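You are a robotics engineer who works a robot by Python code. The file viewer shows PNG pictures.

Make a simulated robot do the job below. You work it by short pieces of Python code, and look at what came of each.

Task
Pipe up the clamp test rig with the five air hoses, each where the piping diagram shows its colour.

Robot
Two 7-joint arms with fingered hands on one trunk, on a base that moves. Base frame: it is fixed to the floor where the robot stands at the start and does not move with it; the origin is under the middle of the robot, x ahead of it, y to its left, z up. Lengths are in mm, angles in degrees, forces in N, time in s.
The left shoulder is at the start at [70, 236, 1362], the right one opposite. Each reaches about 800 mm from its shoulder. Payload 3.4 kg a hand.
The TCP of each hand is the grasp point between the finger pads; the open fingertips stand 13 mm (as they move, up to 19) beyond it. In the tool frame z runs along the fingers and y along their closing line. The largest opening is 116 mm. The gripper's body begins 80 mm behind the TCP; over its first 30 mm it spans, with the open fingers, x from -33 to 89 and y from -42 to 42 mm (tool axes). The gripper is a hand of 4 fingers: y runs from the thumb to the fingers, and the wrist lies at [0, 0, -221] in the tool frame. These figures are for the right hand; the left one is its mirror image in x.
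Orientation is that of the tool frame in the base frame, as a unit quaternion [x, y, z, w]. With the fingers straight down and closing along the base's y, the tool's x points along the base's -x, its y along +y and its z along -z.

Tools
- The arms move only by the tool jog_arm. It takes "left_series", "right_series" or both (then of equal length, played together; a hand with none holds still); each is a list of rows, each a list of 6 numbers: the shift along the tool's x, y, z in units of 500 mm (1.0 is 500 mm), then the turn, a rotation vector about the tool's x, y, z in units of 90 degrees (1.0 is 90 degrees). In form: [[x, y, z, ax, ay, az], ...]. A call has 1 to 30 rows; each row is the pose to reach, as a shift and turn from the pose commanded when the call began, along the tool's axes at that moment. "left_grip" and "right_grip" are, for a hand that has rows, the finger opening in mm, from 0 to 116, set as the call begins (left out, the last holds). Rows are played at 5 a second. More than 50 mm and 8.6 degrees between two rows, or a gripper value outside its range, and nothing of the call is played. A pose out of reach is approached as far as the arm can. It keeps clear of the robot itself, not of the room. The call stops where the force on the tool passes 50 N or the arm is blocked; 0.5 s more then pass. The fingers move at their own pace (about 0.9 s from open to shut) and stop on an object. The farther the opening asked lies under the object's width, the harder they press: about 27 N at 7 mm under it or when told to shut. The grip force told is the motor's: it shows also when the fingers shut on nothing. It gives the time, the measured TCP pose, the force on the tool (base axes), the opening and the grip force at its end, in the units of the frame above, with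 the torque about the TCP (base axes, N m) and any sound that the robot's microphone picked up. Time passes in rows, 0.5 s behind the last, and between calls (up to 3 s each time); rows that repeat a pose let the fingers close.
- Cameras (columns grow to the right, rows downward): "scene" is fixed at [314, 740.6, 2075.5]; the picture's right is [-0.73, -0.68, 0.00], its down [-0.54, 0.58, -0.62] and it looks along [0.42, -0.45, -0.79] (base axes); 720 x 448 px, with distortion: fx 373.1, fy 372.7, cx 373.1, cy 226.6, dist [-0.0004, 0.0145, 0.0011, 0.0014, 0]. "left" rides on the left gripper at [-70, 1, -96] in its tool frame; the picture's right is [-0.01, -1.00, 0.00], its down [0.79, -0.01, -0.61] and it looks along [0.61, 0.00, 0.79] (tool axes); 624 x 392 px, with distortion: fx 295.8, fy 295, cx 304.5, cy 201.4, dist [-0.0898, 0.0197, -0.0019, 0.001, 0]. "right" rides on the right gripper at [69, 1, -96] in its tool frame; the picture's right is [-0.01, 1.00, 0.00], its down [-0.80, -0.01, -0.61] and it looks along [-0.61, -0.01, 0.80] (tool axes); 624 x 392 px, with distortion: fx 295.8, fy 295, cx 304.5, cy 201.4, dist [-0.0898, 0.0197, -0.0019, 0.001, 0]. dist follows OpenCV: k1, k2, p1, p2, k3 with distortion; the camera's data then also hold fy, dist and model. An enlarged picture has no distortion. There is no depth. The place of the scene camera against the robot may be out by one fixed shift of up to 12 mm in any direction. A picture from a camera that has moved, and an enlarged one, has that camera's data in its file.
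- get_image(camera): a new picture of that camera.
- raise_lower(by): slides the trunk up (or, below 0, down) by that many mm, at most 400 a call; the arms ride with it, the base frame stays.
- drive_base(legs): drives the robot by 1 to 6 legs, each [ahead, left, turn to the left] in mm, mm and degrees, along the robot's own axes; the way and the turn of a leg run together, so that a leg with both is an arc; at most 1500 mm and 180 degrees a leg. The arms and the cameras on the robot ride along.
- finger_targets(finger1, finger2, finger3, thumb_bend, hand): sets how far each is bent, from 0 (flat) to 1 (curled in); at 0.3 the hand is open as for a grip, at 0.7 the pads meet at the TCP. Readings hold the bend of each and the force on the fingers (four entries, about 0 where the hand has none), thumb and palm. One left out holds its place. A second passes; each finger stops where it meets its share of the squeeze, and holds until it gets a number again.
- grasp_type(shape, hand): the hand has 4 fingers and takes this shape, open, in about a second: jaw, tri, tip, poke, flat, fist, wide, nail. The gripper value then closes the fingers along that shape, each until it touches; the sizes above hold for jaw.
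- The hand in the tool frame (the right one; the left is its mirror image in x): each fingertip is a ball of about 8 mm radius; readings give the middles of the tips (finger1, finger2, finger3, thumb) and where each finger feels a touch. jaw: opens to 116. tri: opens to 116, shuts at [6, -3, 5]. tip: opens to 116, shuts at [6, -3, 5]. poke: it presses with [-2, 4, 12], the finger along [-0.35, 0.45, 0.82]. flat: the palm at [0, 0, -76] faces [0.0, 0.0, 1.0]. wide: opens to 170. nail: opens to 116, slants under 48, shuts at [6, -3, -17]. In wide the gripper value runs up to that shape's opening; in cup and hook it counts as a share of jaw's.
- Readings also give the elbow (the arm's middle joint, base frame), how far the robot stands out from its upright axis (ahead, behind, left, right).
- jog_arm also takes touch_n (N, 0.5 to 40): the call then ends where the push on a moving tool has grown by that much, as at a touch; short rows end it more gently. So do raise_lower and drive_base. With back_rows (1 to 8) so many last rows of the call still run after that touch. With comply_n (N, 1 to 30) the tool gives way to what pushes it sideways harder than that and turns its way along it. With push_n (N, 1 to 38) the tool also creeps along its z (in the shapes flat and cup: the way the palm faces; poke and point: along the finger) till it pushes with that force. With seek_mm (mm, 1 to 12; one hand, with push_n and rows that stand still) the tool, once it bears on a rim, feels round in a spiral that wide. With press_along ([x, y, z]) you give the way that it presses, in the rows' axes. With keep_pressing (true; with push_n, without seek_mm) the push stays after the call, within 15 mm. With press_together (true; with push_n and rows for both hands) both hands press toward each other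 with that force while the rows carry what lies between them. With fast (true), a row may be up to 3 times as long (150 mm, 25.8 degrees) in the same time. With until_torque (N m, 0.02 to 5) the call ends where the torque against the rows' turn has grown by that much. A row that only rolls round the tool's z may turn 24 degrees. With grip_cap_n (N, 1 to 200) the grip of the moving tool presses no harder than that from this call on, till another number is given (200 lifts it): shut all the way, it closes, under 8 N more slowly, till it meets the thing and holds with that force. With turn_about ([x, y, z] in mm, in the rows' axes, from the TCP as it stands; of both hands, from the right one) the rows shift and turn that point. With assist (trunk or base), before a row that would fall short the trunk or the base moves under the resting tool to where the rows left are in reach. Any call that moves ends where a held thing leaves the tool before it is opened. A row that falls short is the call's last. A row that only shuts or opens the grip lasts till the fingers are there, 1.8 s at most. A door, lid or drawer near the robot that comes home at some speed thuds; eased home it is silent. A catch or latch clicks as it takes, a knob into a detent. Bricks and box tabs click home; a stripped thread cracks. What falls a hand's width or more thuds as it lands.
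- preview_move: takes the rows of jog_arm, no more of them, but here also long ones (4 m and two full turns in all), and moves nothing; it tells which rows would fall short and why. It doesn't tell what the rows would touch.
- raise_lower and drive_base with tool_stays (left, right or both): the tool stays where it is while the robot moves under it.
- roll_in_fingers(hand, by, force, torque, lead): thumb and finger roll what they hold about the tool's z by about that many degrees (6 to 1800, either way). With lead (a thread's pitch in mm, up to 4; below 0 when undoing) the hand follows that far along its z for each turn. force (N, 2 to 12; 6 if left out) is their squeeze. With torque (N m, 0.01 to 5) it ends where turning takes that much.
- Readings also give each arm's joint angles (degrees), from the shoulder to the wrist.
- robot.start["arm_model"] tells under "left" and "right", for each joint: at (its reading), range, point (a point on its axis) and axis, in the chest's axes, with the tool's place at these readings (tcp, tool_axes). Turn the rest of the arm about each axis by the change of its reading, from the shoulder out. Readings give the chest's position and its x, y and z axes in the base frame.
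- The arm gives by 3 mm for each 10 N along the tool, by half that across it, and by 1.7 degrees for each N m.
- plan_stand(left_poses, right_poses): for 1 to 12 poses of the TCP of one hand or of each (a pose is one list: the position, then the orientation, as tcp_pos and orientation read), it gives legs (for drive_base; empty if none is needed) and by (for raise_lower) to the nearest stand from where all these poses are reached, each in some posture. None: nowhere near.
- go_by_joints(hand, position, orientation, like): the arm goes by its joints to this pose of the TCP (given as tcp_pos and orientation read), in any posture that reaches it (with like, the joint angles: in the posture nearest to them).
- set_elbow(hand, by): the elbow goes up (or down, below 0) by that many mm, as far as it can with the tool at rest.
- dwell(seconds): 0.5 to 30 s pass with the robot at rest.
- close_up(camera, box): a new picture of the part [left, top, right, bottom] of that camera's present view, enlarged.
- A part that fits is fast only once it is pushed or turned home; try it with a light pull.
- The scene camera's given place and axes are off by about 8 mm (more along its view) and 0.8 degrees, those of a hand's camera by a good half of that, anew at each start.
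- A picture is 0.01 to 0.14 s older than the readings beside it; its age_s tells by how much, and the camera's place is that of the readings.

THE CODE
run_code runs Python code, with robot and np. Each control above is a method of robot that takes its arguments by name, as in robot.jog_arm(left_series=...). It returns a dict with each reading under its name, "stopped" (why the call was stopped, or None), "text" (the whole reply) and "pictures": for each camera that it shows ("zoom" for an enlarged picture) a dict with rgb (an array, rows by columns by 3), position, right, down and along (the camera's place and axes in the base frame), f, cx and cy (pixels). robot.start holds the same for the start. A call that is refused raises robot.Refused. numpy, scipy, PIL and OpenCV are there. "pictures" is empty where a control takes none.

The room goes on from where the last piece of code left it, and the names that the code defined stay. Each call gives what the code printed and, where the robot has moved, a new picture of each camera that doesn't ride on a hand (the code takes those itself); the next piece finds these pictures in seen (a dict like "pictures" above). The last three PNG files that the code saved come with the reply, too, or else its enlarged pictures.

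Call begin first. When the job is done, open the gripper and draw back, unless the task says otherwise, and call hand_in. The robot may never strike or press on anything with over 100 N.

Request:
begin()

```text
The code runs in /workdir/runs/start0.
clock: 0.0
left_tcp_pos: [302.2, 279.5, 1528.1]
left_orientation: [-0.001, 1.0, -0.002, 0.001]
left_wrist_force: [-0.2, -0.3, -0.6]
left_torque: [0.01, 0.01, 0.0]
left_width: 115.7
left_gripper_force: 0.0
left_shape: jaw
left_bend: [0.3, 0.3, 0.3, 0.3]
left_finger forces: [0.1, 0.0, 0.1, 0.0, 0.0, 0.0]
left_fingertips: [[-19.4, 65.1, 4.9], [19.3, 65.9, 4.4], [19.0, -66.1, 5.8], [-18.9, -66.3, 5.1]]
left_joint angles: [9.9, 145.9, 28.1, 88.8, -26.7, 115.2, -65.1]
left_elbow: [56.3, 378.4, 1596.9]
right_tcp_pos: [405.2, -75.1, 1504.1]
right_orientation: [0.0, 1.0, 0.001, 0.0]
right_wrist_force: [0.6, 0.8, -0.2]
right_torque: [0.03, 0.0, 0.02]
right_width: 115.8
right_gripper_force: 0.1
right_shape: jaw
right_bend: [0.3, 0.3, 0.3, 0.3]
right_finger forces: [0.0, 0.0, 0.1, 0.0, 0.1, 0.0]
right_fingertips: [[18.9, 66.2, 5.2], [-19.8, 66.8, 4.8], [-19.3, -66.1, 6.1], [19.0, -66.0, 5.7]]
right_joint angles: [144.4, 15.4, -101.4, 64.4, 137.3, -115.1, -35.4]
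right_elbow: [233.3, -280.8, 1578.7]
trunk travel left (down, up): [-868.0, 72.0]
robot x, y, heading: [-3.4, -1.2, -0.0]
stands out: [454.0, 263.0, 454.0, 352.0]
chest position: [2.3, 1.0, 1361.5]
chest axes: [[1.0, 0.0, -0.0018], [0.0, 1.0, -0.0007], [0.0018, 0.0007, 1.0]]
at 0 s; pictures: scene
```

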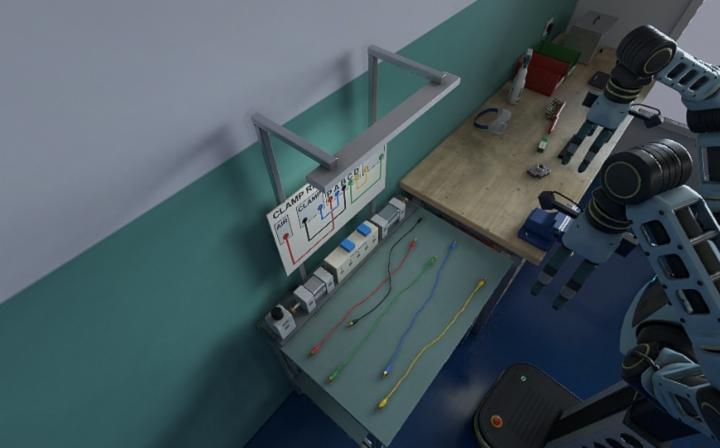

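```python
from PIL import Image
import cv2, os
print(robot.start.keys())
print(robot.start['arm_model'])
def save(p,name):
    Image.fromarray(p['rgb']).save(name)
z=robot.close_up(camera='scene',box=[250,130,410,290]); save(z['pictures']['zoom'],'a.png')
print({k:v for k,v in z['pictures']['zoom'].items() if k!='rgb'}, z['pictures']['zoom']['rgb'].shape)
z=robot.close_up(camera='scene',box=[250,185,430,345]); save(z['pictures']['zoom'],'b.png')
z=robot.close_up(camera='scene',box=[280,200,520,430]); save(z['pictures']['zoom'],'c.png')
```

```text
dict_keys(['stopped', 'text', 'clock', 'left_tcp_pos', 'left_orientation', 'left_wrist_force', 'left_torque', 'left_width', 'left_gripper_force', 'left_shape', 'left_bend', 'left_finger forces', 'left_fingertips', 'left_joint angles', 'left_elbow', 'right_tcp_pos', 'right_orientation', 'right_wrist_force', 'right_torque', 'right_width', 'right_gripper_force', 'right_shape', 'right_bend', 'right_finger forces', 'right_fingertips', 'right_joint angles', 'right_elbow', 'trunk travel left (down, up)', 'robot x, y, heading', 'stands out', 'chest position', 'chest axes', 'pictures', 'arm_model'])
{'left': {'at': [9.86, 145.91, 28.14, 88.84, -26.72, 115.23, -65.14], 'range': [[-66.0, 170.0], [-23.0, 147.0], [-147.0, 147.0], [2.0, 144.0], [-164.0, 164.0], [-115.0, 115.0], [-172.0, 172.0]], 'point': [[67.6, 168.3, 0.3], [67.6, 235.2, 0.4], [55.8, 281.1, 67.3], [52.0, 377.1, 235.4], [127.0, 356.5, 300.2], [296.1, 278.2, 388.8], [296.4, 278.2, 333.8]], 'axis': [[0.0, -1.0, -0.0007], [0.9849, -0.0001, 0.173], [0.1433, -0.56, -0.816], [0.5501, 0.7305, -0.4047], [-0.8197, 0.3794, -0.4292], [0.4194, 0.9078, 0.0016], [-0.0037, -0.0001, 1.0]], 'slides': [False, False, False, False, False, False, False], 'tcp': [297.0, 278.3, 167.4], 'tool_axes':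 [[-1.0, -0.0011, -0.0037], [-0.0011, 1.0, 0.0001], [0.0037, 0.0001, -1.0]]}, 'right': {'at': [144.43, 15.37, -101.4, 64.43, 137.34, -115.15, -35.36], 'range': [[-66.0, 170.0], [-23.0, 147.0], [-147.0, 147.0], [2.0, 144.0], [-164.0, 164.0], [-115.0, 115.0], [-172.0, 172.0]], 'point': [[67.6, -170.1, 0.1], [67.6, -237.0, 0.0], [113.5, -258.8, 64.5], [229.5, -282.5, 217.6], [290.9, -229.4, 278.1], [398.8, -77.1, 366.2], [398.9, -77.1, 311.2]], 'axis': [[0.0, -1.0, -0.0007], [0.8145, 0.0004, -0.5802], [0.5595, -0.2655, 0.7852], [-0.768, 0.1902, 0.6115], [0.5227, 0.7379, 0.4269], [0.8155, -0.5787, 0.0018], [0.0027, 0.0007, -1.0]], 'slides': [False, False, False, False, False, False, False], 'tcp': [399.4, -77.0, 144.8], 'tool_axes': [[-1.0, 0.0, -0.0027], [0.0, 1.0, 0.0007], [0.0027, 0.0007, -1.0]]}}
{'position': array([ 314. ,  740.6, 2075.5]), 'right': array([-0.734 , -0.6791,  0.    ]), 'down': array([-0.5351,  0.5784, -0.6158]), 'along': array([ 0.4182, -0.452 , -0.7879]), 'f': 1047.1, 'cx': 481.2, 'cy': 271.9, 'age_s': 0.089} (450, 720, 3)
at 0 s; pictures: a.png, b.png, c.png
```

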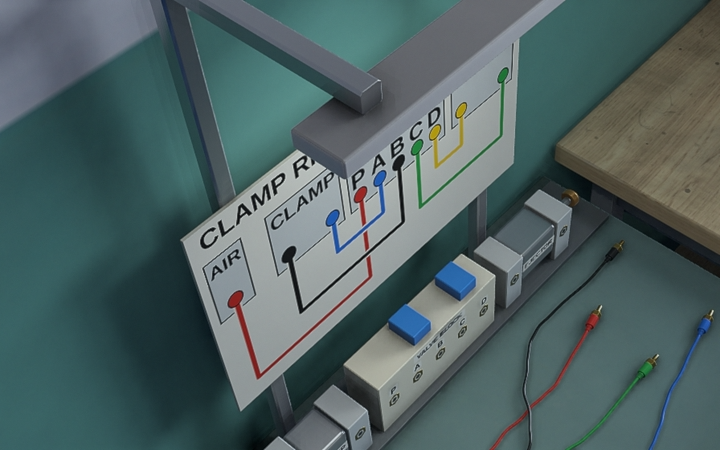

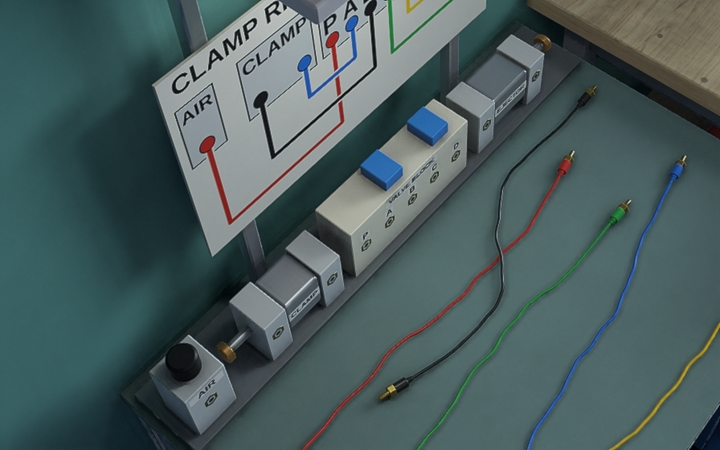

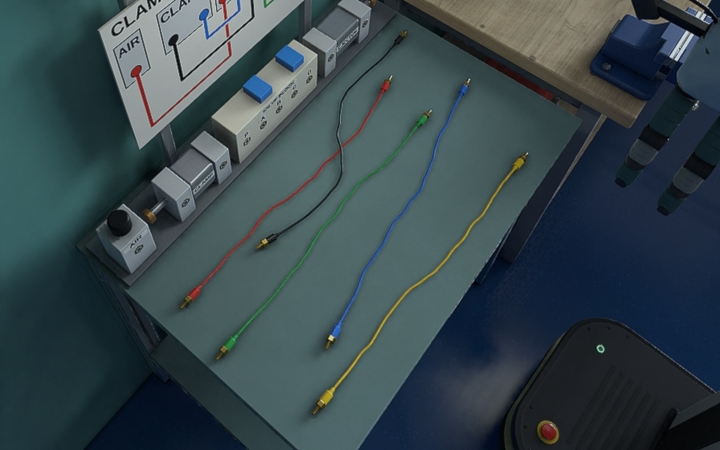

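```python
L=robot.get_image(camera='left'); R=robot.get_image(camera='right')
save(L['pictures']['left'],'a.png'); save(R['pictures']['right'],'b.png')
print({k:v for k,v in L['pictures']['left'].items() if k!='rgb'})
print({k:v for k,v in R['pictures']['right'].items() if k!='rgb'})
z=robot.close_up(camera='scene',box=[325,225,405,275]); save(z['pictures']['zoom'],'c.png')
```

```text
{'position': array([ 372.6,  278.8, 1623. ]), 'right': array([ 9.600e-03, -9.999e-01, -2.000e-04]), 'down': array([-0.7947, -0.0077,  0.607 ]), 'along': array([-0.6069, -0.0057, -0.7947]), 'f': 295.8, 'cx': 304.5, 'cy': 201.4, 'fy': 295.0, 'dist': array([-0.0898,  0.0197, -0.0019,  0.001 ,  0.    ]), 'model': 'radial', 'age_s': 0.085}
{'position': array([ 335. ,  -75. , 1600.2]), 'right': array([0.0073, 1.    , 0.0012]), 'down': array([ 0.7959, -0.0065,  0.6055]), 'along': array([ 0.6054, -0.0033, -0.7959]), 'f': 295.8, 'cx': 304.5, 'cy': 201.4, 'fy': 295.0, 'dist': array([-0.0898,  0.0197, -0.0019,  0.001 ,  0.    ]), 'model': 'radial', 'age_s': 0.112}
at 0 s; pictures: a.png, b.png, c.png
```

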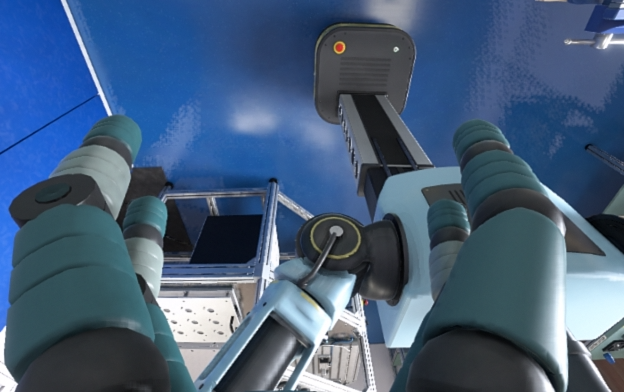

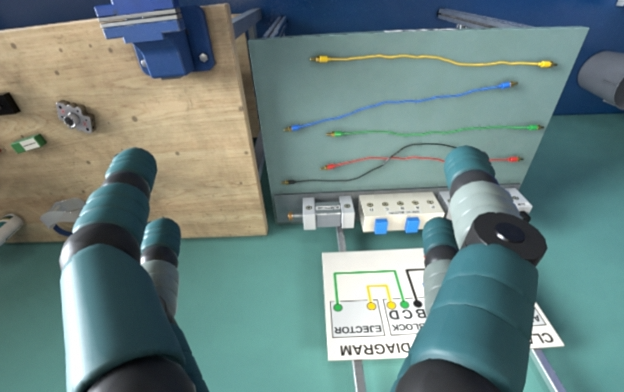

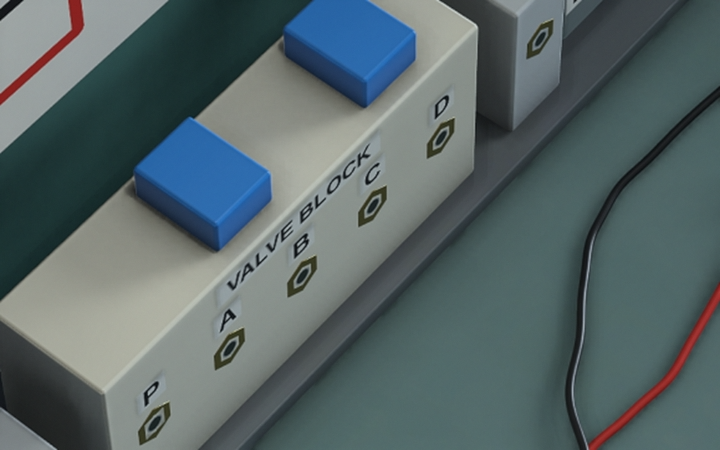

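```python
from scipy.spatial.transform import Rotation as Rot
def ray(p,u,v):
    fx=p['f']; fy=p.get('fy',fx)
    if 'dist' in p and p['dist'] is not None:
        K=np.array([[fx,0,p['cx']],[0,fy,p['cy']],[0,0,1.]])
        xy=cv2.undistortPointsIter(np.array([[[u,v]]],float),K,np.array(p['dist'],float),None,None,(3,50,1e-9))[0,0]
    else: xy=np.array([(u-p['cx'])/fx,(v-p['cy'])/fy])
    d=np.array(p['right'])*xy[0]+np.array(p['down'])*xy[1]+np.array(p['along'])
    return np.array(p['position'],float),d/np.linalg.norm(d)
def tri(rays):
    A=np.zeros((3,3));b=np.zeros(3)
    for o,d in rays:
        M=np.eye(3)-np.outer(d,d);A+=M;b+=M@o
    x=np.linalg.solve(A,b)
    return x,[round(float(np.linalg.norm((np.eye(3)-np.outer(d,d))@(x-o))),1) for o,d in rays]
def onplane(p,u,v,val,ax=2):
    o,d=ray(p,u,v); return o+d*(val-o[ax])/d[ax]
def proj(p,X):
    X=np.atleast_2d(np.array(X,float))-np.array(p['position'])
    c=np.stack([X@p['right'],X@p['down'],X@p['along']],1)
    x=c[:,0]/c[:,2];y=c[:,1]/c[:,2]
    if 'dist' in p and p['dist'] is not None:
        k1,k2,p1,p2,k3=p['dist'];r2=x*x+y*y;s=1+k1*r2+k2*r2*r2+k3*r2**3
        x,y=x*s+2*p1*x*y+p2*(r2+2*x*x),y*s+p1*(r2+2*y*y)+2*p2*x*y
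    return np.stack([x*p['f']+p['cx'],y*p.get('fy',p['f'])+p['cy']],1)
np.set_printoptions(precision=2,suppress=True,linewidth=150)
S=robot.start['pictures']['scene']; Rp=R['pictures']['right']
for n,a,b in [('yel R',(483,281),(318,59)),('yel L',(381,405),(547,64)),('blue R',(454,244),(293,128)),('blue L',(386,371),(506,85)),('green R',(433,260),(337,134)),('green L',(333,376),(533,127)),('red R',(415,243),(331,166)),('red L',(314,351),(512,159)),('blue1',(363,230),(381,227)),('blue2',(347,245),(412,225))]:
    print(n,*tri([ray(S,*a),ray(Rp,*b)]))
z=robot.close_up(camera='right',box=[300,240,480,370]); save(z['pictures']['zoom'],'a.png')
z=robot.close_up(camera='right',box=[270,130,450,250]); save(z['pictures']['zoom'],'b.png')
z=robot.close_up(camera='scene',box=[260,140,400,280]); save(z['pictures']['zoom'],'c.png')
```

```text
yel R [483.14 -44.01 861.07] [3.0, 3.0]
yel L [481.8  525.5  850.44] [0.9, 0.9]
blue R [ 657.32 -107.9   861.11] [5.0, 5.0]
blue L [537.03 439.55 847.89] [0.5, 0.5]
green R [673.28  10.   863.06] [3.9, 3.9]
green L [650.29 565.58 847.57] [0.3, 0.3]
red R [771.89  -2.39 866.72] [5.2, 5.2]
red L [757.72 551.94 839.15] [0.4, 0.4]
blue1 [916.57 143.56 966.18] [2.8, 2.8]
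blue2 [910.22 233.48 967.27] [3.6, 3.6]
at 0 s; pictures: a.png, b.png, c.png
```

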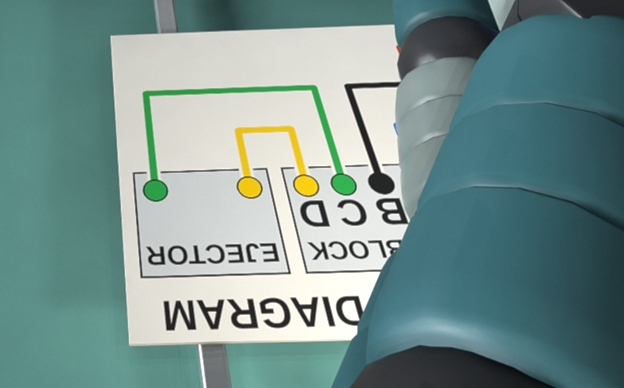

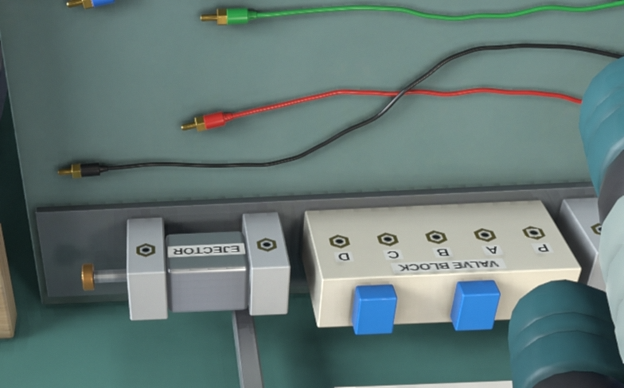

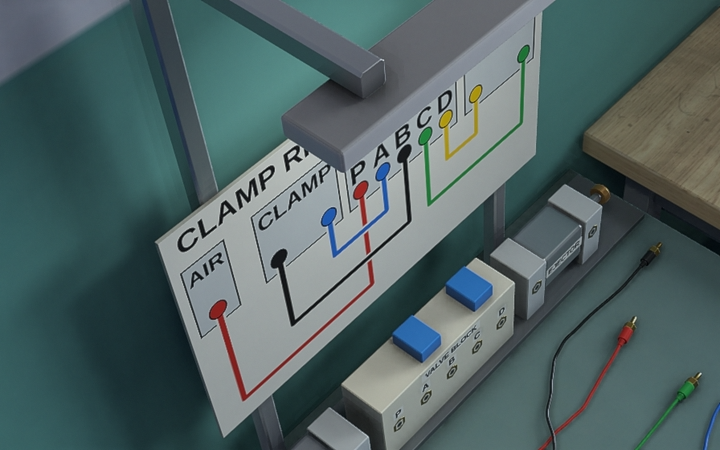

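```python
z1=robot.close_up(camera='right',box=[270,130,450,250])['pictures']['zoom']
z2=robot.close_up(camera='scene',box=[250,185,430,345])['pictures']['zoom']
for n,a,b in [('E2',(146,250),(536,77)),('E1',(266,244),(487,125)),('D',(339,241),(456,156)),('C',(387,239),(434,177)),('B',(436,237),(412,198)),('A',(485,234),(390,221)),('P',(533,232),(367,245))]:
    print(n,*tri([ray(z1,*a),ray(z2,*b)]))
for n,a in [('C2',(334,278)),('C1',(279,332)),('AIR',(211,400))]:
    print(n,onplane(z2,*a,895))
for n,a in [('tableFR',(514,260)),('tableFL',(386,446)),('tableBL',(262,322)),('tableBR',(412,200))]:
    print(n,onplane(S,*a,850))
for x in (950,975,1000):
    print('post',onplane(S,257,120,x,0),onplane(S,373,50,x,0))
for zz in (1400,1450,1500):
    print('lamp',onplane(S,310,172,zz),onplane(S,322,183,zz),onplane(S,459,80,zz))
for zz in (150,200,250,300):
    print('base',onplane(S,478,405,zz),onplane(S,515,365,zz),onplane(S,523,378,zz),onplane(S,496,421,zz))
print(tri([ray(S,523,378),ray(L['pictures']['left'],396,49)]),tri([ray(S,496,421),ray(L['pictures']['left'],339,47)]))
z=robot.close_up(camera='scene',box=[240,260,600,448]); save(z['pictures']['zoom'],'a.png')
z=robot.close_up(camera='scene',box=[420,180,620,380]); save(z['pictures']['zoom'],'b.png')
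```

```text
E2 [893.62 -65.86 903.14] [4.1, 4.1]
E1 [887.33  48.61 903.09] [4.1, 4.1]
D [883.18 117.7  903.63] [3.6, 3.6]
C [881.75 163.25 902.75] [3.5, 3.5]
B [878.91 208.74 904.21] [3.8, 3.8]
A [875.12 254.22 904.45] [3.4, 3.4]
P [872.66 299.45 903.47] [2.4, 2.4]
C2 [875.27 357.88 895.  ]
C1 [869.93 455.62 895.  ]
AIR [862.62 568.44 895.  ]
tableFR [ 450.36 -213.55  850.  ]
tableFL [398.66 595.75 850.  ]
tableBL [962.18 608.79 850.  ]
tableBR [ 939.8  -188.58  850.  ]
post [ 950.    417.97 1589.62] [ 950.     53.99 1606.51]
post [ 975.    405.29 1570.52] [ 975.     27.   1588.08]
post [1000.    392.61 1551.42] [1000.      0.01 1569.64]
lamp [ 915.31  332.11 1400.  ] [ 862.75  337.99 1400.  ] [ 883.52 -294.01 1400.  ]
lamp [ 870.8   362.35 1450.  ] [ 822.13  367.79 1450.  ] [ 841.36 -217.43 1450.  ]
lamp [ 826.29  392.58 1500.  ] [ 781.52  397.59 1500.  ] [ 799.21 -140.85 1500.  ]
base [238.52  88.58 150.  ] [ 204.37 -198.3   150.  ] [ 143.52 -168.59  150.  ] [140.11  90.07 150.  ]
base [240.48 105.51 200.  ] [ 207.22 -173.92  200.  ] [ 147.95 -144.99  200.  ] [144.63 106.96 200.  ]
base [242.44 122.45 250.  ] [ 210.06 -149.54  250.  ] [ 152.37 -121.38  250.  ] [149.14 123.86 250.  ]
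base [244.4  139.38 300.  ] [ 212.91 -125.16  300.  ] [156.8  -97.77 300.  ] [153.66 140.75 300.  ]
(array([ 155.8 , -102.8 ,  289.41]), [0.1, 0.1]) (array([153.27, 132.91, 274.73]), [2.0, 2.0])
at 0 s; pictures: a.png, b.png
```

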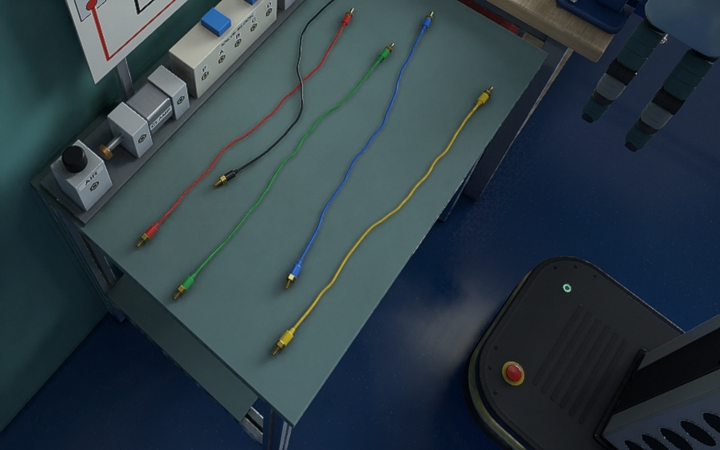

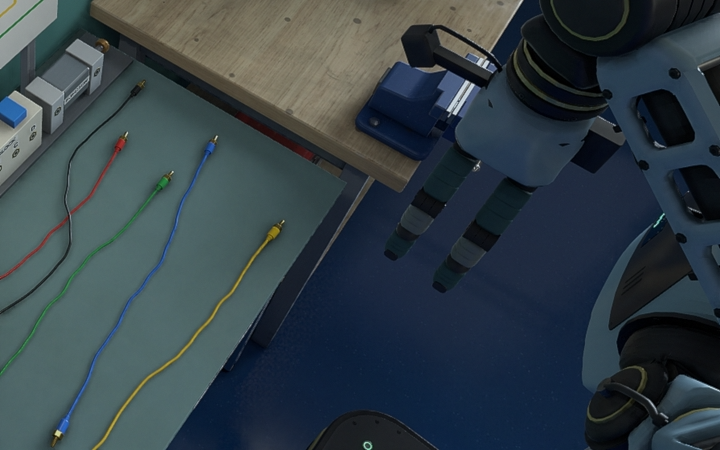

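```python
AM=robot.start['arm_model']
from scipy.optimize import least_squares
def fk(h,q,full=False):
    m=AM[h]; T=np.eye(4); pts=[]
    for i in range(7):
        a=np.array(m['axis'][i]);a=a/np.linalg.norm(a);p=np.array(m['point'][i])
        Rm=Rot.from_rotvec(a*np.radians(q[i]-m['at'][i])).as_matrix()
        Ti=np.eye(4);Ti[:3,:3]=Rm;Ti[:3,3]=p-Rm@p
        pts.append(T[:3,:3]@p+T[:3,3])
        T=T@Ti
    pos=T[:3,:3]@np.array(m['tcp'])+T[:3,3]; Rt=T[:3,:3]@np.array(m['tool_axes']).T
    return (pos,Rt,pts) if full else (pos,Rt)
def ik(h,pos,Rt,q0,w=0.02):
    rg=np.array(AM[h]['range'],float)
    q0=np.clip(q0,rg[:,0]+1,rg[:,1]-1)
    def f(q):
        p,r=fk(h,q)
        return np.r_[p-pos,200*Rot.from_matrix(r@Rt.T).as_rotvec(),w*(q-q0)]
    s=least_squares(f,q0,bounds=(rg[:,0],rg[:,1]),max_nfev=60)
    return s.x,np.linalg.norm(s.fun[:6])
for h in('left','right'):
    P=np.array(AM[h]['point']);print([round(np.linalg.norm(P[i]-P[j])) for i,j in [(1,3),(3,5),(1,5)]])
    p,r,pts=fk(h,[0,0,0,2,0,0,0],True);print(p,r,np.array(pts))
for sh in ('tri','tip','nail'):
    r=robot.grasp_type(shape=sh,hand='left'); print(sh,r['left_fingertips'],r['left_width'])
    for g in (40,12,0):
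        r=robot.jog_arm(left_series=[[0]*6]*2,left_grip=g); print(g,r['left_fingertips'],r['left_width'],r['left_gripper_force'])
        if g==12: save(robot.get_image(camera='left')['pictures']['left'],sh+'.png')
print(r['text'])
```

```text
[275, 305, 453]
[  87.31  235.7  -798.55] [[-0.    1.    0.04]
 [ 1.    0.    0.  ]
 [ 0.    0.04 -1.  ]] [[  67.6   168.3     0.3 ]
 [  67.61  235.2     0.4 ]
 [  67.7   235.26  -81.59]
 [  96.77  235.38 -273.01]
 [  71.72  235.45 -371.1 ]
 [  79.22  235.6  -577.3 ]
 [  81.14  235.59 -632.26]]
[275, 305, 519]
[  87.29 -236.37 -798.97] [[-0.    1.    0.04]
 [ 1.    0.    0.  ]
 [ 0.    0.04 -1.  ]] [[  67.6  -170.1     0.1 ]
 [  67.57 -237.      0.1 ]
 [  67.77 -236.93  -82.01]
 [  96.8  -236.81 -273.36]
 [  71.73 -236.68 -371.45]
 [  79.27 -236.52 -577.71]
 [  81.22 -236.46 -632.68]]
tri [[-19.4, 65.1, 4.9], [19.3, 65.9, 4.4], [19.0, -66.1, 5.8], [-18.9, -66.3, 5.1]] 115.7
40 [[-19.1, 27.5, 3.7], [19.2, 28.8, 4.1], [18.5, -27.6, 4.5], [-18.6, -28.1, 5.3]] 40.3 0.1
12 [[-19.4, 13.0, 3.7], [19.1, 13.0, 4.6], [18.3, -13.0, 4.4], [-18.6, -14.2, 5.3]] 12.3 0.1
0 [[-18.5, 6.0, 3.9], [19.8, 4.9, 3.7], [18.7, -5.4, 3.6], [-18.8, -2.8, 3.3]] 0.0 26.9
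tip [[-18.9, 60.4, 6.6], [19.1, 60.2, 7.4], [18.2, -60.7, 7.0], [-18.7, -63.8, 6.2]] 115.3
40 [[-18.3, 27.3, 4.6], [18.8, 26.5, 5.1], [19.4, -26.8, 5.1], [-19.4, -27.6, 4.6]] 38.5 0.1
12 [[-18.6, 12.7, 5.4], [19.3, 12.8, 5.6], [20.3, -12.4, 3.1], [-19.3, -14.2, 5.5]] 11.0 0.0
0 [[-18.9, 4.8, 4.1], [18.9, 3.8, 4.9], [19.4, -5.2, 4.5], [-18.9, -5.1, 2.8]] 0.0 27.3
nail [[-18.9, 56.6, 7.6], [19.3, 59.8, 6.0], [18.4, -56.2, 7.3], [-19.0, -59.4, 6.9]] 114.4
40 [[-19.0, 24.7, -15.7], [19.5, 26.1, -16.4], [19.6, -24.9, -15.5], [-19.3, -25.9, -16.3]] 38.7 0.1
12 [[-19.2, 13.8, -17.3], [18.8, 14.0, -18.3], [19.1, -14.2, -17.9], [-19.6, -14.7, -17.7]] 12.3 0.1
0 [[-19.6, 4.7, -17.6], [19.0, 3.9, -18.8], [19.1, -5.2, -19.6], [-19.2, -3.4, -18.8]] 0.0 27.1
clock: 17.6
left_tcp_pos: [300.1, 279.9, 1528.8]
left_orientation: [-0.001, 1.0, -0.002, 0.001]
left_wrist_force: [-0.6, 0.2, -0.7]
left_mean force: [0.24, -0.03, -0.14]
left_torque: [0.01, -0.02, 0.0]
left_width: 0.0
left_gripper_force: 27.1
left_shape: nail
left_bend: [0.77, 0.77, 0.77, 0.57]
left_finger forces: [0.0, 0.0, 0.1, 0.1, 0.0, 0.0]
left_fingertips: [[-19.6, 4.7, -17.6], [19.0, 3.9, -18.8], [19.1, -5.2, -19.6], [-19.2, -3.4, -18.8]]
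left_joint angles: [10.0, 145.9, 28.2, 88.8, -26.5, 115.4, -65.0]
left_elbow: [54.6, 381.8, 1596.9]
right_tcp_pos: [405.3, -75.4, 1503.8]
right_orientation: [0.0, 1.0, 0.0, -0.001]
right_wrist_force: [1.0, 0.5, 0.2]
right_mean force: [-0.15, -0.15, -0.02]
right_torque: [0.0, 0.01, 0.0]
right_width: 115.8
right_gripper_force: 0.0
right_shape: jaw
right_bend: [0.3, 0.3, 0.3, 0.3]
right_finger forces: [0.0, 0.1, 0.0, 0.0, 0.1, 0.0]
right_fingertips: [[18.9, 66.2, 5.2], [-19.8, 66.8, 4.8], [-19.3, -66.1, 6.1], [19.0, -66.0, 5.7]]
right_joint angles: [144.4, 15.4, -101.4, 64.5, 137.3, -115.2, -35.4]
right_elbow: [231.0, -282.1, 1578.8]
left joints allow a turn about the tool's z of: [100.0, -230.0]
trunk travel left (down, up): [-868.0, 72.0]
robot x, y, heading: [-3.4, -1.2, -0.0]
stands out: [455.0, 263.0, 454.0, 352.0]
chest position: [2.3, 1.0, 1361.5]
chest axes: [[1.0, 0.0, -0.0018], [0.0, 1.0, -0.0007], [0.0018, 0.0007, 1.0]]
at 18 s; pictures: scene, tri.png, tip.png, nail.png
```

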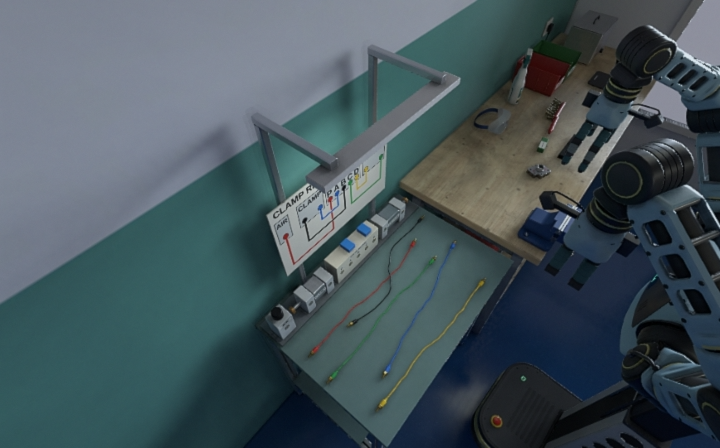

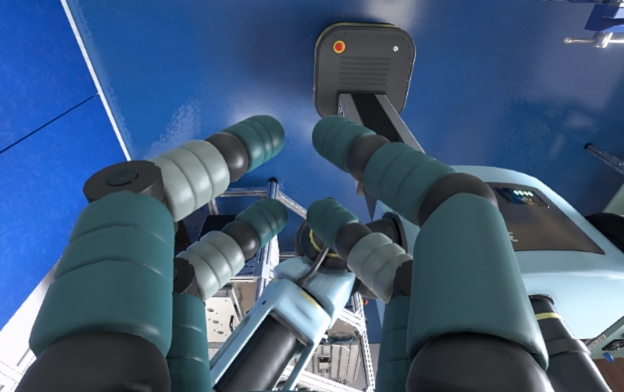

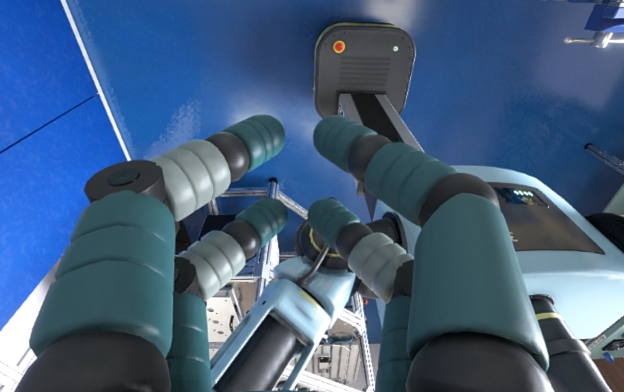

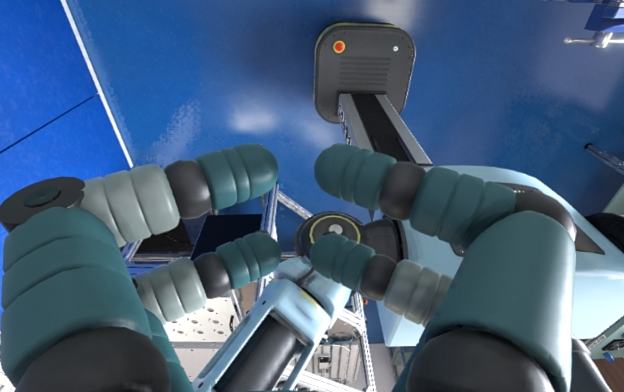

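```python
r=robot.grasp_type(shape='jaw',hand='left')
Lp=L['pictures']['left']
for n,a in [('frame wheel',(274,182)),('frame2',(168,185)),('mat',(165,168)),('right',(590,150)),('base l',(315,70)),('base r',(416,65)),('base f',(365,22))]:
    print(n,onplane(Lp,*a,0),onplane(Lp,*a,270))
print('vise handle',onplane(Lp,565,42,900),onplane(Lp,615,42,900))
for n,a in [('bin',(585,70)),('leg',(440,14)),('leg2',(280,20)),('woodcorner',(228,4)),('vise',(130,3))]:
    print(n,onplane(Rp,*a,0),onplane(Rp,*a,880))
def Rdown(yaw):  # right hand, plug along -x tool pointing to heading yaw
    c,s=np.cos(np.radians(yaw)),np.sin(np.radians(yaw))
    return np.array([[-c,-s,0],[-s,c,0],[0,0,-1.]])
def tochest(pos,Rt,cx,cy,hd,cz):
    Rz=Rot.from_euler('z',hd,degrees=True).as_matrix()
    return Rz.T@(np.array(pos)-[cx,cy,cz]),Rz.T@Rt
rng=np.random.default_rng(0)
rg=np.array(AM['right']['range'],float)
for hd,cx,cy in [(60,120,250),(75,150,220),(90,180,180)]:
    p,Rt=tochest([843,230,905],Rdown(0),cx,cy,hd,1290)
    sols=[]
    for k in range(14):
        q,e=ik('right',p,Rt,rng.uniform(rg[:,0],rg[:,1]))
        if e<1: sols.append((np.min(np.minimum(q-rg[:,0],rg[:,1]-q)),q))
    sols.sort(key=lambda t:-t[0])
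    print(hd)
    for m,q in sols[:8]: print(round(m),q.round(),fk('right',q,True)[2][3].round())
```

```text
frame wheel [-707.77  469.48    0.  ] [-528.04  437.76  270.  ]
frame2 [-737.16 1190.92    0.  ] [-552.54 1039.18  270.  ]
mat [-603.52 1174.85    0.  ] [-441.14 1025.78  270.  ]
right [ -431.   -1588.16     0.  ] [ -297.32 -1277.57   270.  ]
base l [ -2.63 221.     0.  ] [ 59.8  230.62 270.  ]
base r [  34.61 -304.92    0.  ] [  90.84 -207.81  270.  ]
base f [226.45 -13.62   0.  ] [250.77  35.03 270.  ]
vise handle [ 288.   -321.72  900.  ] [ 293.37 -444.22  900.  ]
bin [ 673.99 1440.11    0.  ] [487.57 606.9  880.  ]
leg [440.23 567.9    0.  ] [382.36 214.35 880.  ]
leg2 [ 470.94 -190.42    0.  ] [ 396.18 -126.94  880.  ]
woodcorner [ 398.56 -428.67    0.  ] [ 363.61 -234.17  880.  ]
vise [ 374.47 -894.09    0.  ] [ 352.76 -443.65  880.  ]
60
52 [ 30.  86. -58.  67.  98. -63. -52.] [ 102. -508.  -29.]
41 [ -8.  75.  -3.  67.  80. -74. -52.] [  86. -501.  -76.]
41 [  -9.   75.   -2.   67. -100.   74.  128.] [  85. -501.  -76.]
30 [  84.   21.  117.   67.  -95.  -65. -119.] [ 310. -360.  -38.]
29 [  -5.   61.   13.   67. -119.   86.  124.] [  85. -480. -127.]
16 [  9.  41.  33.  67.  28. -99. -70.] [ 121. -430. -189.]
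8 [104.  35. 139.  67.  47.  47.  71.] [ 279. -410.   30.]
0 [ 110.   42.  147.   67. -152.  -42. -100.] [ 257. -431.   45.]
75
37 [  69.  110. -110.   81.  -74.   53.  130.] [   3. -504.   14.]
35 [ 67.  26. 109.  81. 109.  80.  52.] [ 279. -382.  -99.]
24 [ 97.  39. 123.  81.  77.  55.  51.] [ 267. -426.    7.]
24 [-36.  45.  53.  81.  54. -91. -57.] [ -22. -447. -153.]
23 [  98.   39.  124.   81. -105.  -53. -129.] [ 264. -429.   12.]
22 [102.  42. 125.  81.  70.  50.  52.] [ 256. -436.   24.]
21 [149.  63. 126.  81.  -2.  32.  92.] [ 136. -491.   80.]
14 [-52.  53.  51.  81.  69. -81. -51.] [ -36. -470. -104.]
90
32 [-10. 115. -88.  88.  18.  29.  75.] [  85. -497.   89.]
27 [ 81.  47. 120.  88.  96.  67.  43.] [ 233. -453.  -41.]
27 [  83.   48.  120.   88.  -86.  -65. -137.] [ 231. -456.  -33.]
27 [  45.  120. -113.   88.  -46.   35.  118.] [ -22. -486.   74.]
2 [ 115.  145. -115.   88.   70.  -80.  -51.] [-116. -416. -100.]
0 [  -9.  115.  -89.   88. -164.  -29. -104.] [  82. -497.   90.]
0 [170.  65.  92.  88.  17.  29.  76.] [  84. -497.   90.]
0 [  -9.  115.  -89.   88. -164.  -29. -104.] [  82. -497.   90.]
at 18 s; pictures: scene
```

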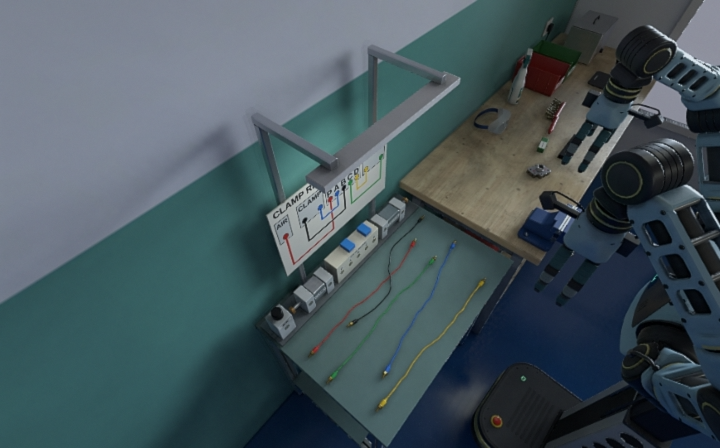

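```python
def show(r,h='right'):
    print('t',r['clock'],'stop',r['stopped'],'pos',r[h+'_tcp_pos'],'F',r[h+'_wrist_force'],'w',r[h+'_width'],'gf',r[h+'_gripper_force'],'q',np.round(r[h+'_joint angles']),'elb',np.round(r[h+'_elbow']))
r=robot.drive_base(legs=[[0,220,0],[0,0,70]]); show(r); print(r['robot x, y, heading'])
r=robot.drive_base(legs=[[44,-122,0]]); show(r); print(r['robot x, y, heading'],r['chest position'],r['stands out'])
```

```text
t 23.6 stop None pos [207.0, 578.1, 1504.4] F [0.2, -0.3, 0.3] w 115.8 gf 0.2 q [ 144.   15. -101.   64.  137. -115.  -35.] elb [ 341.  346. 1579.]
[0.8, 220.1, 70.2]
t 25.7 stop None pos [335.4, 576.1, 1506.0] F [-0.4, 0.8, 0.0] w 115.8 gf 0.1 q [ 144.   15. -101.   64.  137. -115.  -35.] elb [ 475.  344. 1579.]
[130.8, 221.5, 70.2] [125.6, 223.1, 1361.7] [453.0, 263.0, 456.0, 350.0]
at 26 s; pictures: scene
```

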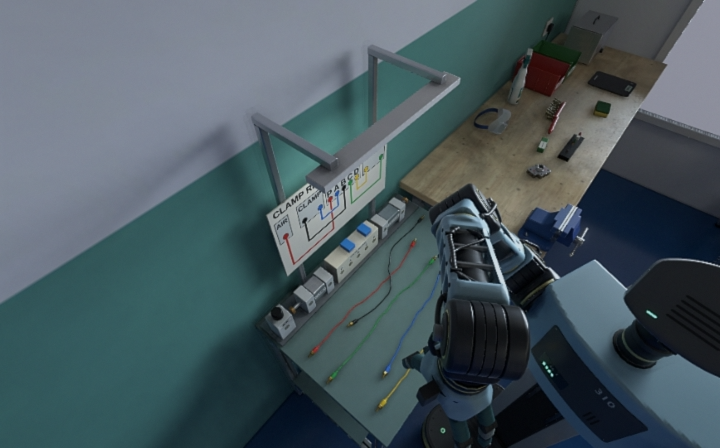

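```python
ST=r
def chestT(r=None):
    r=r or ST
    return np.array(r['chest position']),np.array(r['chest axes']).T
def ikb(pos,Rt,q0,dz=0,h='right',w=0.02):
    c,Rc=chestT(); c=c+[0,0,dz]
    q,e=ik(h,Rc.T@(np.array(pos)-c),Rc.T@Rt,np.array(q0,float),w)
    return q,e,Rc@fk(h,q,True)[2][3]+c
c,Rc=chestT(); p,Rt=fk('right',r['right_joint angles']); print(Rc@p+c,r['right_tcp_pos'])
for dz in(-40,-80,-120):
  print(dz)
  for pos,yaw in [([600,250,1100],0),([843,230,905],0),([860,-66,905],0),([830,568,905],0),([790,-90,860],-90),([757,530,860],90),([483,-20,860],-90),([482,500,860],90)]:
    q,e,el=ikb(pos,Rdown(yaw),[30,86,-58,67,98,-63,-52],dz); print(pos,yaw,q.round(),round(e,1),el.round())
```

```text
[ 332.97  573.12 1506.08] [335.4, 576.1, 1506.0]
-40
[600, 250, 1100] 0 [ 45. 145. -69. 144. 107. -57. -19.] 1.3 [ 491.   14. 1479.]
[843, 230, 905] 0 [ 22.  94. -72.  68. 119. -48. -57.] 0.0 [ 634.  123. 1321.]
[860, -66, 905] 0 [  66.  104. -147.   48.  164.  -43. -111.] 31.3 [ 605.   61. 1321.]
[830, 568, 905] 0 [ 64.  35. -57.  11.  68. -68. -46.] 25.1 [ 575.  367. 1232.]
[790, -90, 860] -90 [-66.  69. -10.  33. 164. -50. -31.] 2.4 [ 582.   43. 1255.]
[757, 530, 860] 90 [  52.   49.  -69.   43.   80.  -66. -118.] 0.0 [ 604.  298. 1207.]
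[483, -20, 860] -90 [ -11.   95. -114.  118.  118.   40.   33.] 0.0 [ 626.  102. 1322.]
[482, 500, 860] 90 [ 38.  56. -73. 106.  55. -72. -59.] 0.0 [ 609.  245. 1189.]
-80
[600, 250, 1100] 0 [ 55. 147. -65. 144. 111. -70. -20.] 0.0 [ 474.  -11. 1415.]
[843, 230, 905] 0 [ 27. 100. -73.  73. 117. -51. -55.] 0.0 [ 628.  111. 1307.]
[860, -66, 905] 0 [ 135.  114. -127.   15.   80.  -75. -112.] 0.7 [ 598.   70. 1207.]
[830, 568, 905] 0 [ 68.  36. -55.  11.  65. -73. -47.] 16.9 [ 580.  371. 1210.]
[790, -90, 860] -90 [ 102.  128. -136.   48.  110.  -59.  -12.] 0.0 [ 537.   -7. 1230.]
[757, 530, 860] 90 [  53.   54.  -68.   53.   78.  -71. -113.] 0.0 [ 618.  279. 1184.]
[483, -20, 860] -90 [  28.  114. -147.  124.  112.   27.   24.] 0.0 [ 591.   58. 1356.]
[482, 500, 860] 90 [ 41.  59. -71. 112.  59. -77. -58.] 0.0 [ 618.  240. 1164.]
-120
[600, 250, 1100] 0 [ 61. 147. -58. 142. 116. -80. -21.] 0.0 [ 469.  -23. 1359.]
[843, 230, 905] 0 [ 32. 106. -73.  78. 116. -56. -54.] 0.0 [ 620.   98. 1287.]
[860, -66, 905] 0 [ 102.  115. -126.   31.  109.  -73. -105.] 0.1 [ 583.   35. 1206.]
[830, 568, 905] 0 [ 72.  36. -55.  12.  64. -79. -47.] 10.5 [ 583.  373. 1188.]
[790, -90, 860] -90 [  84.  126. -132.   56.  124.  -56.  -13.] 0.0 [ 542.  -10. 1239.]
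[757, 530, 860] 90 [  55.   59.  -65.   60.   78.  -76. -111.] 0.0 [ 627.  265. 1159.]
[483, -20, 860] -90 [  35.  136. -147.  130.  105.   10.   17.] 0.1 [ 517.   19. 1382.]
[482, 500, 860] 90 [ 43.  61. -68. 117.  62. -82. -57.] 0.0 [ 624.  236. 1138.]
at 26 s; pictures: none, as the robot has not moved
```

```python
def quat(Rm): return Rot.from_matrix(Rm).as_quat().tolist()
q,e,el=ikb([660,300,1130],Rdown(0),[30,86,-58,67,98,-63,-52]); print(q.round(),e,el)
r=robot.go_by_joints(hand='right',position=[660,300,1130],orientation=quat(Rdown(0)),like=q.tolist()); show(r); ST=r
r=robot.raise_lower(by=-70); show(r); ST=r; print(r['chest position'])
def img(h='right',name=None):
    global ST
    r=robot.get_image(camera=h); p=r['pictures'][h]
    if name: save(p,name)
    return p
p=img(name='a.png'); print(robot.get_image(camera='right').keys())
```

```text
[ 40. 129. -62. 129. 106. -62. -16.] 0.015782082400762114 [ 557.56   47.23 1487.47]
t 29.7 stop None pos [659.0, 301.6, 1130.5] F [-0.2, 0.1, 0.5] w 115.8 gf 0.1 q [ 41. 129. -62. 130. 105. -62. -15.] elb [ 559.   44. 1486.]
t 31.0 stop None pos [659.3, 299.9, 1060.8] F [-0.1, 0.3, 0.3] w 115.8 gf 0.0 q [ 40. 130. -62. 130. 105. -62. -15.] elb [ 560.   44. 1417.]
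[130.3, 222.4, 1291.8]
dict_keys(['stopped', 'text', 'taken', 'pictures'])
at 31 s; pictures: scene, a.png
```

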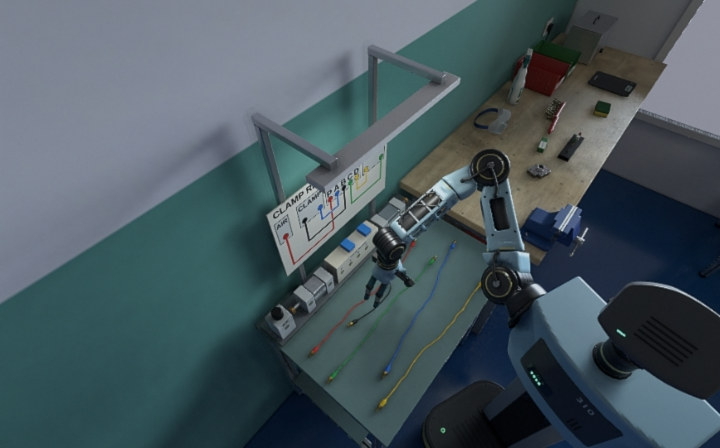

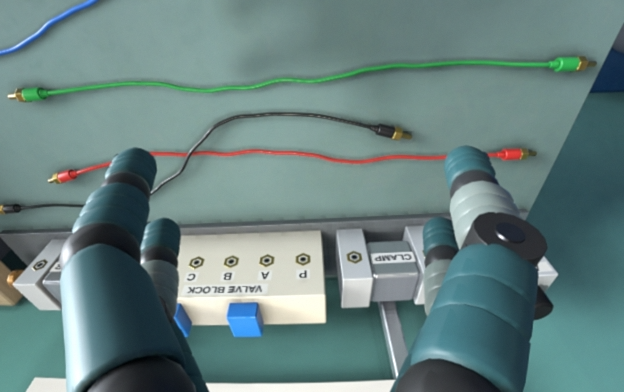

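```python
def pose(r=None,h='right'):
    r=r or ST
    return np.array(r[h+'_tcp_pos'],float),Rot.from_quat(r[h+'_orientation']).as_matrix()
def rows_to(wps,step=30,astep=7,h='right'):
    p0,R0=pose(h=h); rows=[]; pp,Rp_=p0,R0
    for p,Rm in wps:
        p=np.array(p,float); Rm=Rp_ if Rm is None else Rm
        rv=Rot.from_matrix(Rp_.T@Rm).as_rotvec()
        n=int(max(1,np.ceil(np.linalg.norm(p-pp)/step),np.ceil(np.degrees(np.linalg.norm(rv))/astep)))
        for i in range(1,n+1):
            pi=pp+(p-pp)*i/n; Ri=Rp_@Rot.from_rotvec(rv*i/n).as_matrix()
            rows.append(np.r_[R0.T@(pi-p0)/500,np.degrees(Rot.from_matrix(R0.T@Ri).as_rotvec())/90].tolist())
        pp,Rp_=p,Rm
    return rows
def jog(rows,h='right',grip=None,v=True,**kw):
    global ST
    a={h+'_series':rows}
    if grip is not None: a[h+'_grip']=grip
    ST=robot.jog_arm(**a,**kw)
    if v: show(ST,h)
    return ST
def mv(p,Rm=None,step=30,astep=7,hold=1,**kw):
    rows=rows_to([(p,Rm)],step,astep)
    assert len(rows)<=30,len(rows)
    rows=rows+[rows[-1]]*min(hold,30-len(rows))
    return jog(rows,**kw)
def shot(name=None):
    p=img(name=name); p['tcp']=pose(); return p
def Rtilt(yaw,tilt): # tilt>0: fingers point forward
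    return Rdown(yaw)@Rot.from_euler('y',-tilt,degrees=True).as_matrix()
print(Rtilt(0,20))
CAL=[shot()]
for p,Rm in [([760,230,990],Rdown(0)),([760,130,990],Rdown(25)),([760,360,990],Rdown(-25)),([740,230,950],Rtilt(0,15))]:
    mv(p,Rm); CAL.append(shot())
    save(CAL[-1],f'c{len(CAL)}.png')
for p in CAL:
    P,Rm=p['tcp']; print(Rm.T@(p['position']-P),Rm.T@p['right'],Rm.T@p['along'])
```

```text
[[-0.94  0.    0.34]
 [ 0.    1.    0.  ]
 [-0.34  0.   -0.94]]
t 32.8 stop None pos [759.7, 229.9, 990.4] F [0.1, 1.2, 0.1] w 115.8 gf 0.1 q [ 41. 122. -79. 106. 108. -53. -39.] elb [ 583.   53. 1386.]
t 34.3 stop None pos [760.9, 130.1, 989.9] F [0.2, 0.4, 0.3] w 115.8 gf 0.0 q [ 49. 131. -94. 104. 112. -51. -81.] elb [ 546.   19. 1393.]
t 36.6 stop None pos [758.2, 361.0, 989.2] F [-0.3, 0.6, -0.2] w 115.8 gf 0.1 q [ 36. 102. -58.  99.  96. -67.   4.] elb [ 631.  110. 1328.]
t 38.3 stop None pos [742.4, 228.7, 948.1] F [-0.5, -0.2, 0.0] w 115.8 gf 0.2 q [ 29. 123. -81. 121.  72. -33.  -2.] elb [ 589.   68. 1405.]
[ 69.02  -0.99 -94.08] [-0.01  1.   -0.  ] [-0.61 -0.01  0.79]
[ 68.97   0.64 -93.02] [-0.01  1.    0.  ] [-0.61 -0.01  0.8 ]
[ 69.72   0.65 -94.49] [-0.01  1.    0.  ] [-0.61 -0.01  0.8 ]
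[ 67.95  -1.85 -93.38] [-0.01  1.   -0.  ] [-0.6 -0.   0.8]
[ 69.83  -0.14 -94.61] [-0.01  1.   -0.  ] [-0.61 -0.    0.79]
at 38 s; pictures: scene, c3.png, c4.png, c5.png
```

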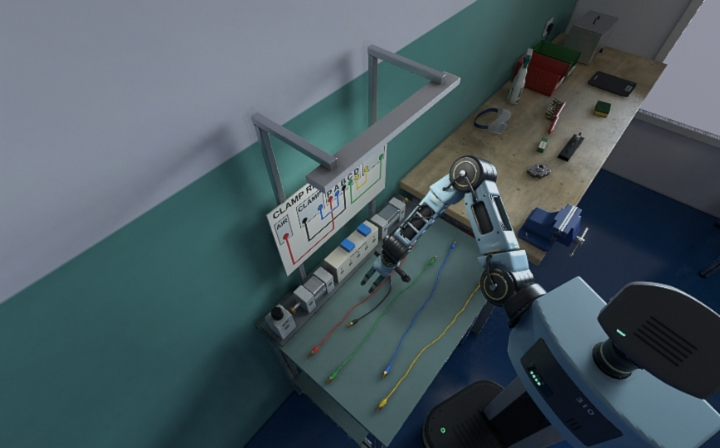

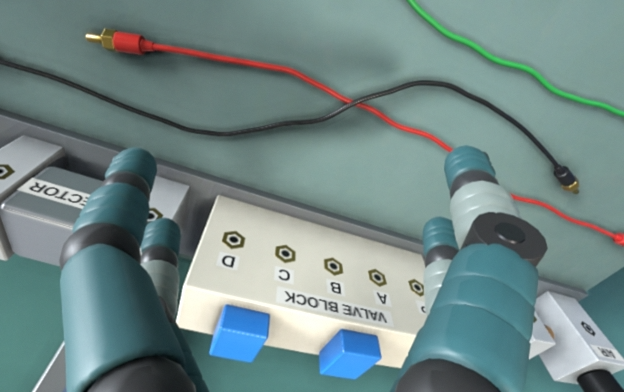

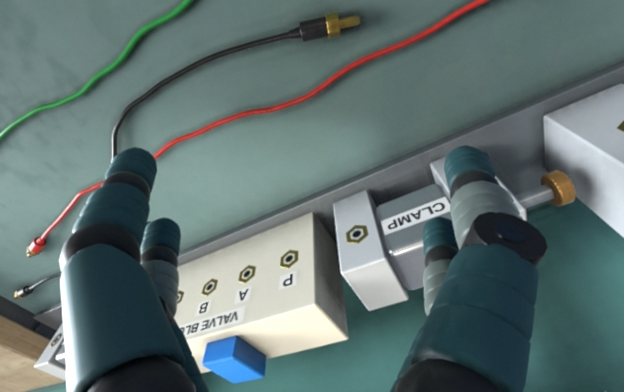

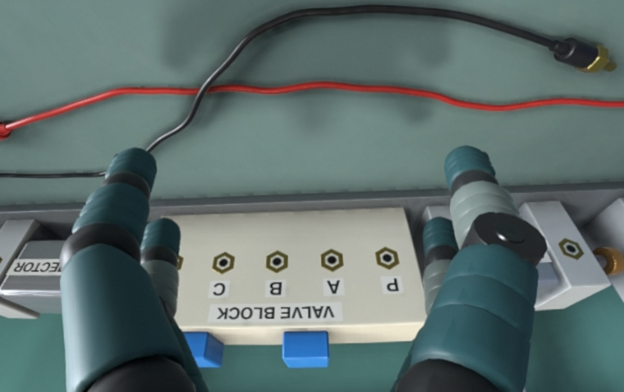

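```python
def dwell(s=0.5,v=False):
    global ST
    ST=robot.dwell(seconds=s)
    if v: show(ST)
    return ST
dwell(1,True); p=shot(); P,Rm=p['tcp']
def camR(p): 
    M=np.array([p['right'],p['down'],p['along']]).T; U,_,Vt=np.linalg.svd(M); return U@Vt
MT=Rm.T@(p['position']-P); MR=Rm.T@camR(p); print(MT,MR)
CAL[-1]=p
def hole_px(p,uv,rad=5):
    g=cv2.cvtColor(p['rgb'],cv2.COLOR_RGB2GRAY).astype(np.float32)
    s=8; u0,v0=uv
    for it in range(3):
        sub=cv2.getRectSubPix(g,(21,21),(float(u0),float(v0)))
        yy,xx=np.mgrid[-10:11,-10:11]
        m=(xx**2+yy**2)<=rad**2
        th=(sub[m].min()+sub[m].max())/2
        wgt=np.clip(th-sub,0,None)*m
        u0+=(wgt*xx).sum()/wgt.sum(); v0+=(wgt*yy).sum()/wgt.sum()
    return np.array([u0,v0])
OBS=[]
man={0:{'C':(197,262),'B':(231,261),'A':(267,260),'P':(303,259),'C2':(354,257),'E1':(39,265)},
2:{'D':(233,240),'C':(285,254),'B':(333,266),'A':(377,277),'E2':(3,171),'AIR':(588,328)},
3:{'B':(210,286),'A':(247,273),'P':(290,258),'C2':(357,234)},
4:{'C':(224,262),'B':(277,261),'A':(332,259),'P':(387,257),'C1':(571,249)}}
for i,d in man.items():
    for n,uv in d.items():
        OBS.append((i,n,hole_px(CAL[i],uv,3.2))); print(i,n,uv,OBS[-1][2])
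for n in 'CBAP':
    print(n,*tri([ray(CAL[i],*uv) for i,m,uv in OBS if m==n]))
save(CAL[1],'a.png');save(CAL[4],'b.png')
```

```text
t 39.3 stop None pos [742.6, 228.3, 948.5] F [0.9, -0.2, 0.1] w 115.8 gf 0.0 q [ 29. 123. -81. 121.  72. -33.  -2.] elb [ 589.   68. 1405.]
[ 69.83  -0.1  -94.61] [[-0.01 -0.79 -0.61]
 [ 1.   -0.01 -0.  ]
 [-0.   -0.61  0.79]]
0 C (197, 262) [196.09 262.  ]
0 B (231, 261) [230.78 261.12]
0 A (267, 260) [266.35 260.01]
0 P (303, 259) [302.58 258.73]
0 C2 (354, 257) [353.9 256.6]
0 E1 (39, 265) [ 39.35 264.44]
2 D (233, 240) [233.24 239.15]
2 C (285, 254) [285.1  253.15]
2 B (333, 266) [333.   265.67]
2 A (377, 277) [377.03 277.04]
2 E2 (3, 171) [ -1.42 170.85]
2 AIR (588, 328) [587.9  327.94]
3 B (210, 286) [209.1  286.59]
3 A (247, 273) [246.53 273.34]
3 P (290, 258) [288.72 258.13]
3 C2 (357, 234) [356.23 233.5 ]
4 C (224, 262) [223.43 261.92]
4 B (277, 261) [277.04 260.88]
4 A (332, 259) [331.92 259.15]
4 P (387, 257) [387.3  257.08]
4 C1 (571, 249) [571.73 247.92]
C [869.67 161.28 915.26] [0.3, 1.0, 0.7]
B [867.17 205.4  914.61] [0.6, 1.6, 2.3, 0.3]
A [865.11 249.44 914.59] [0.5, 1.6, 2.2, 0.3]
P [862.15 293.55 914.63] [1.0, 1.6, 0.7]
at 39 s; pictures: scene, a.png, b.png
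```

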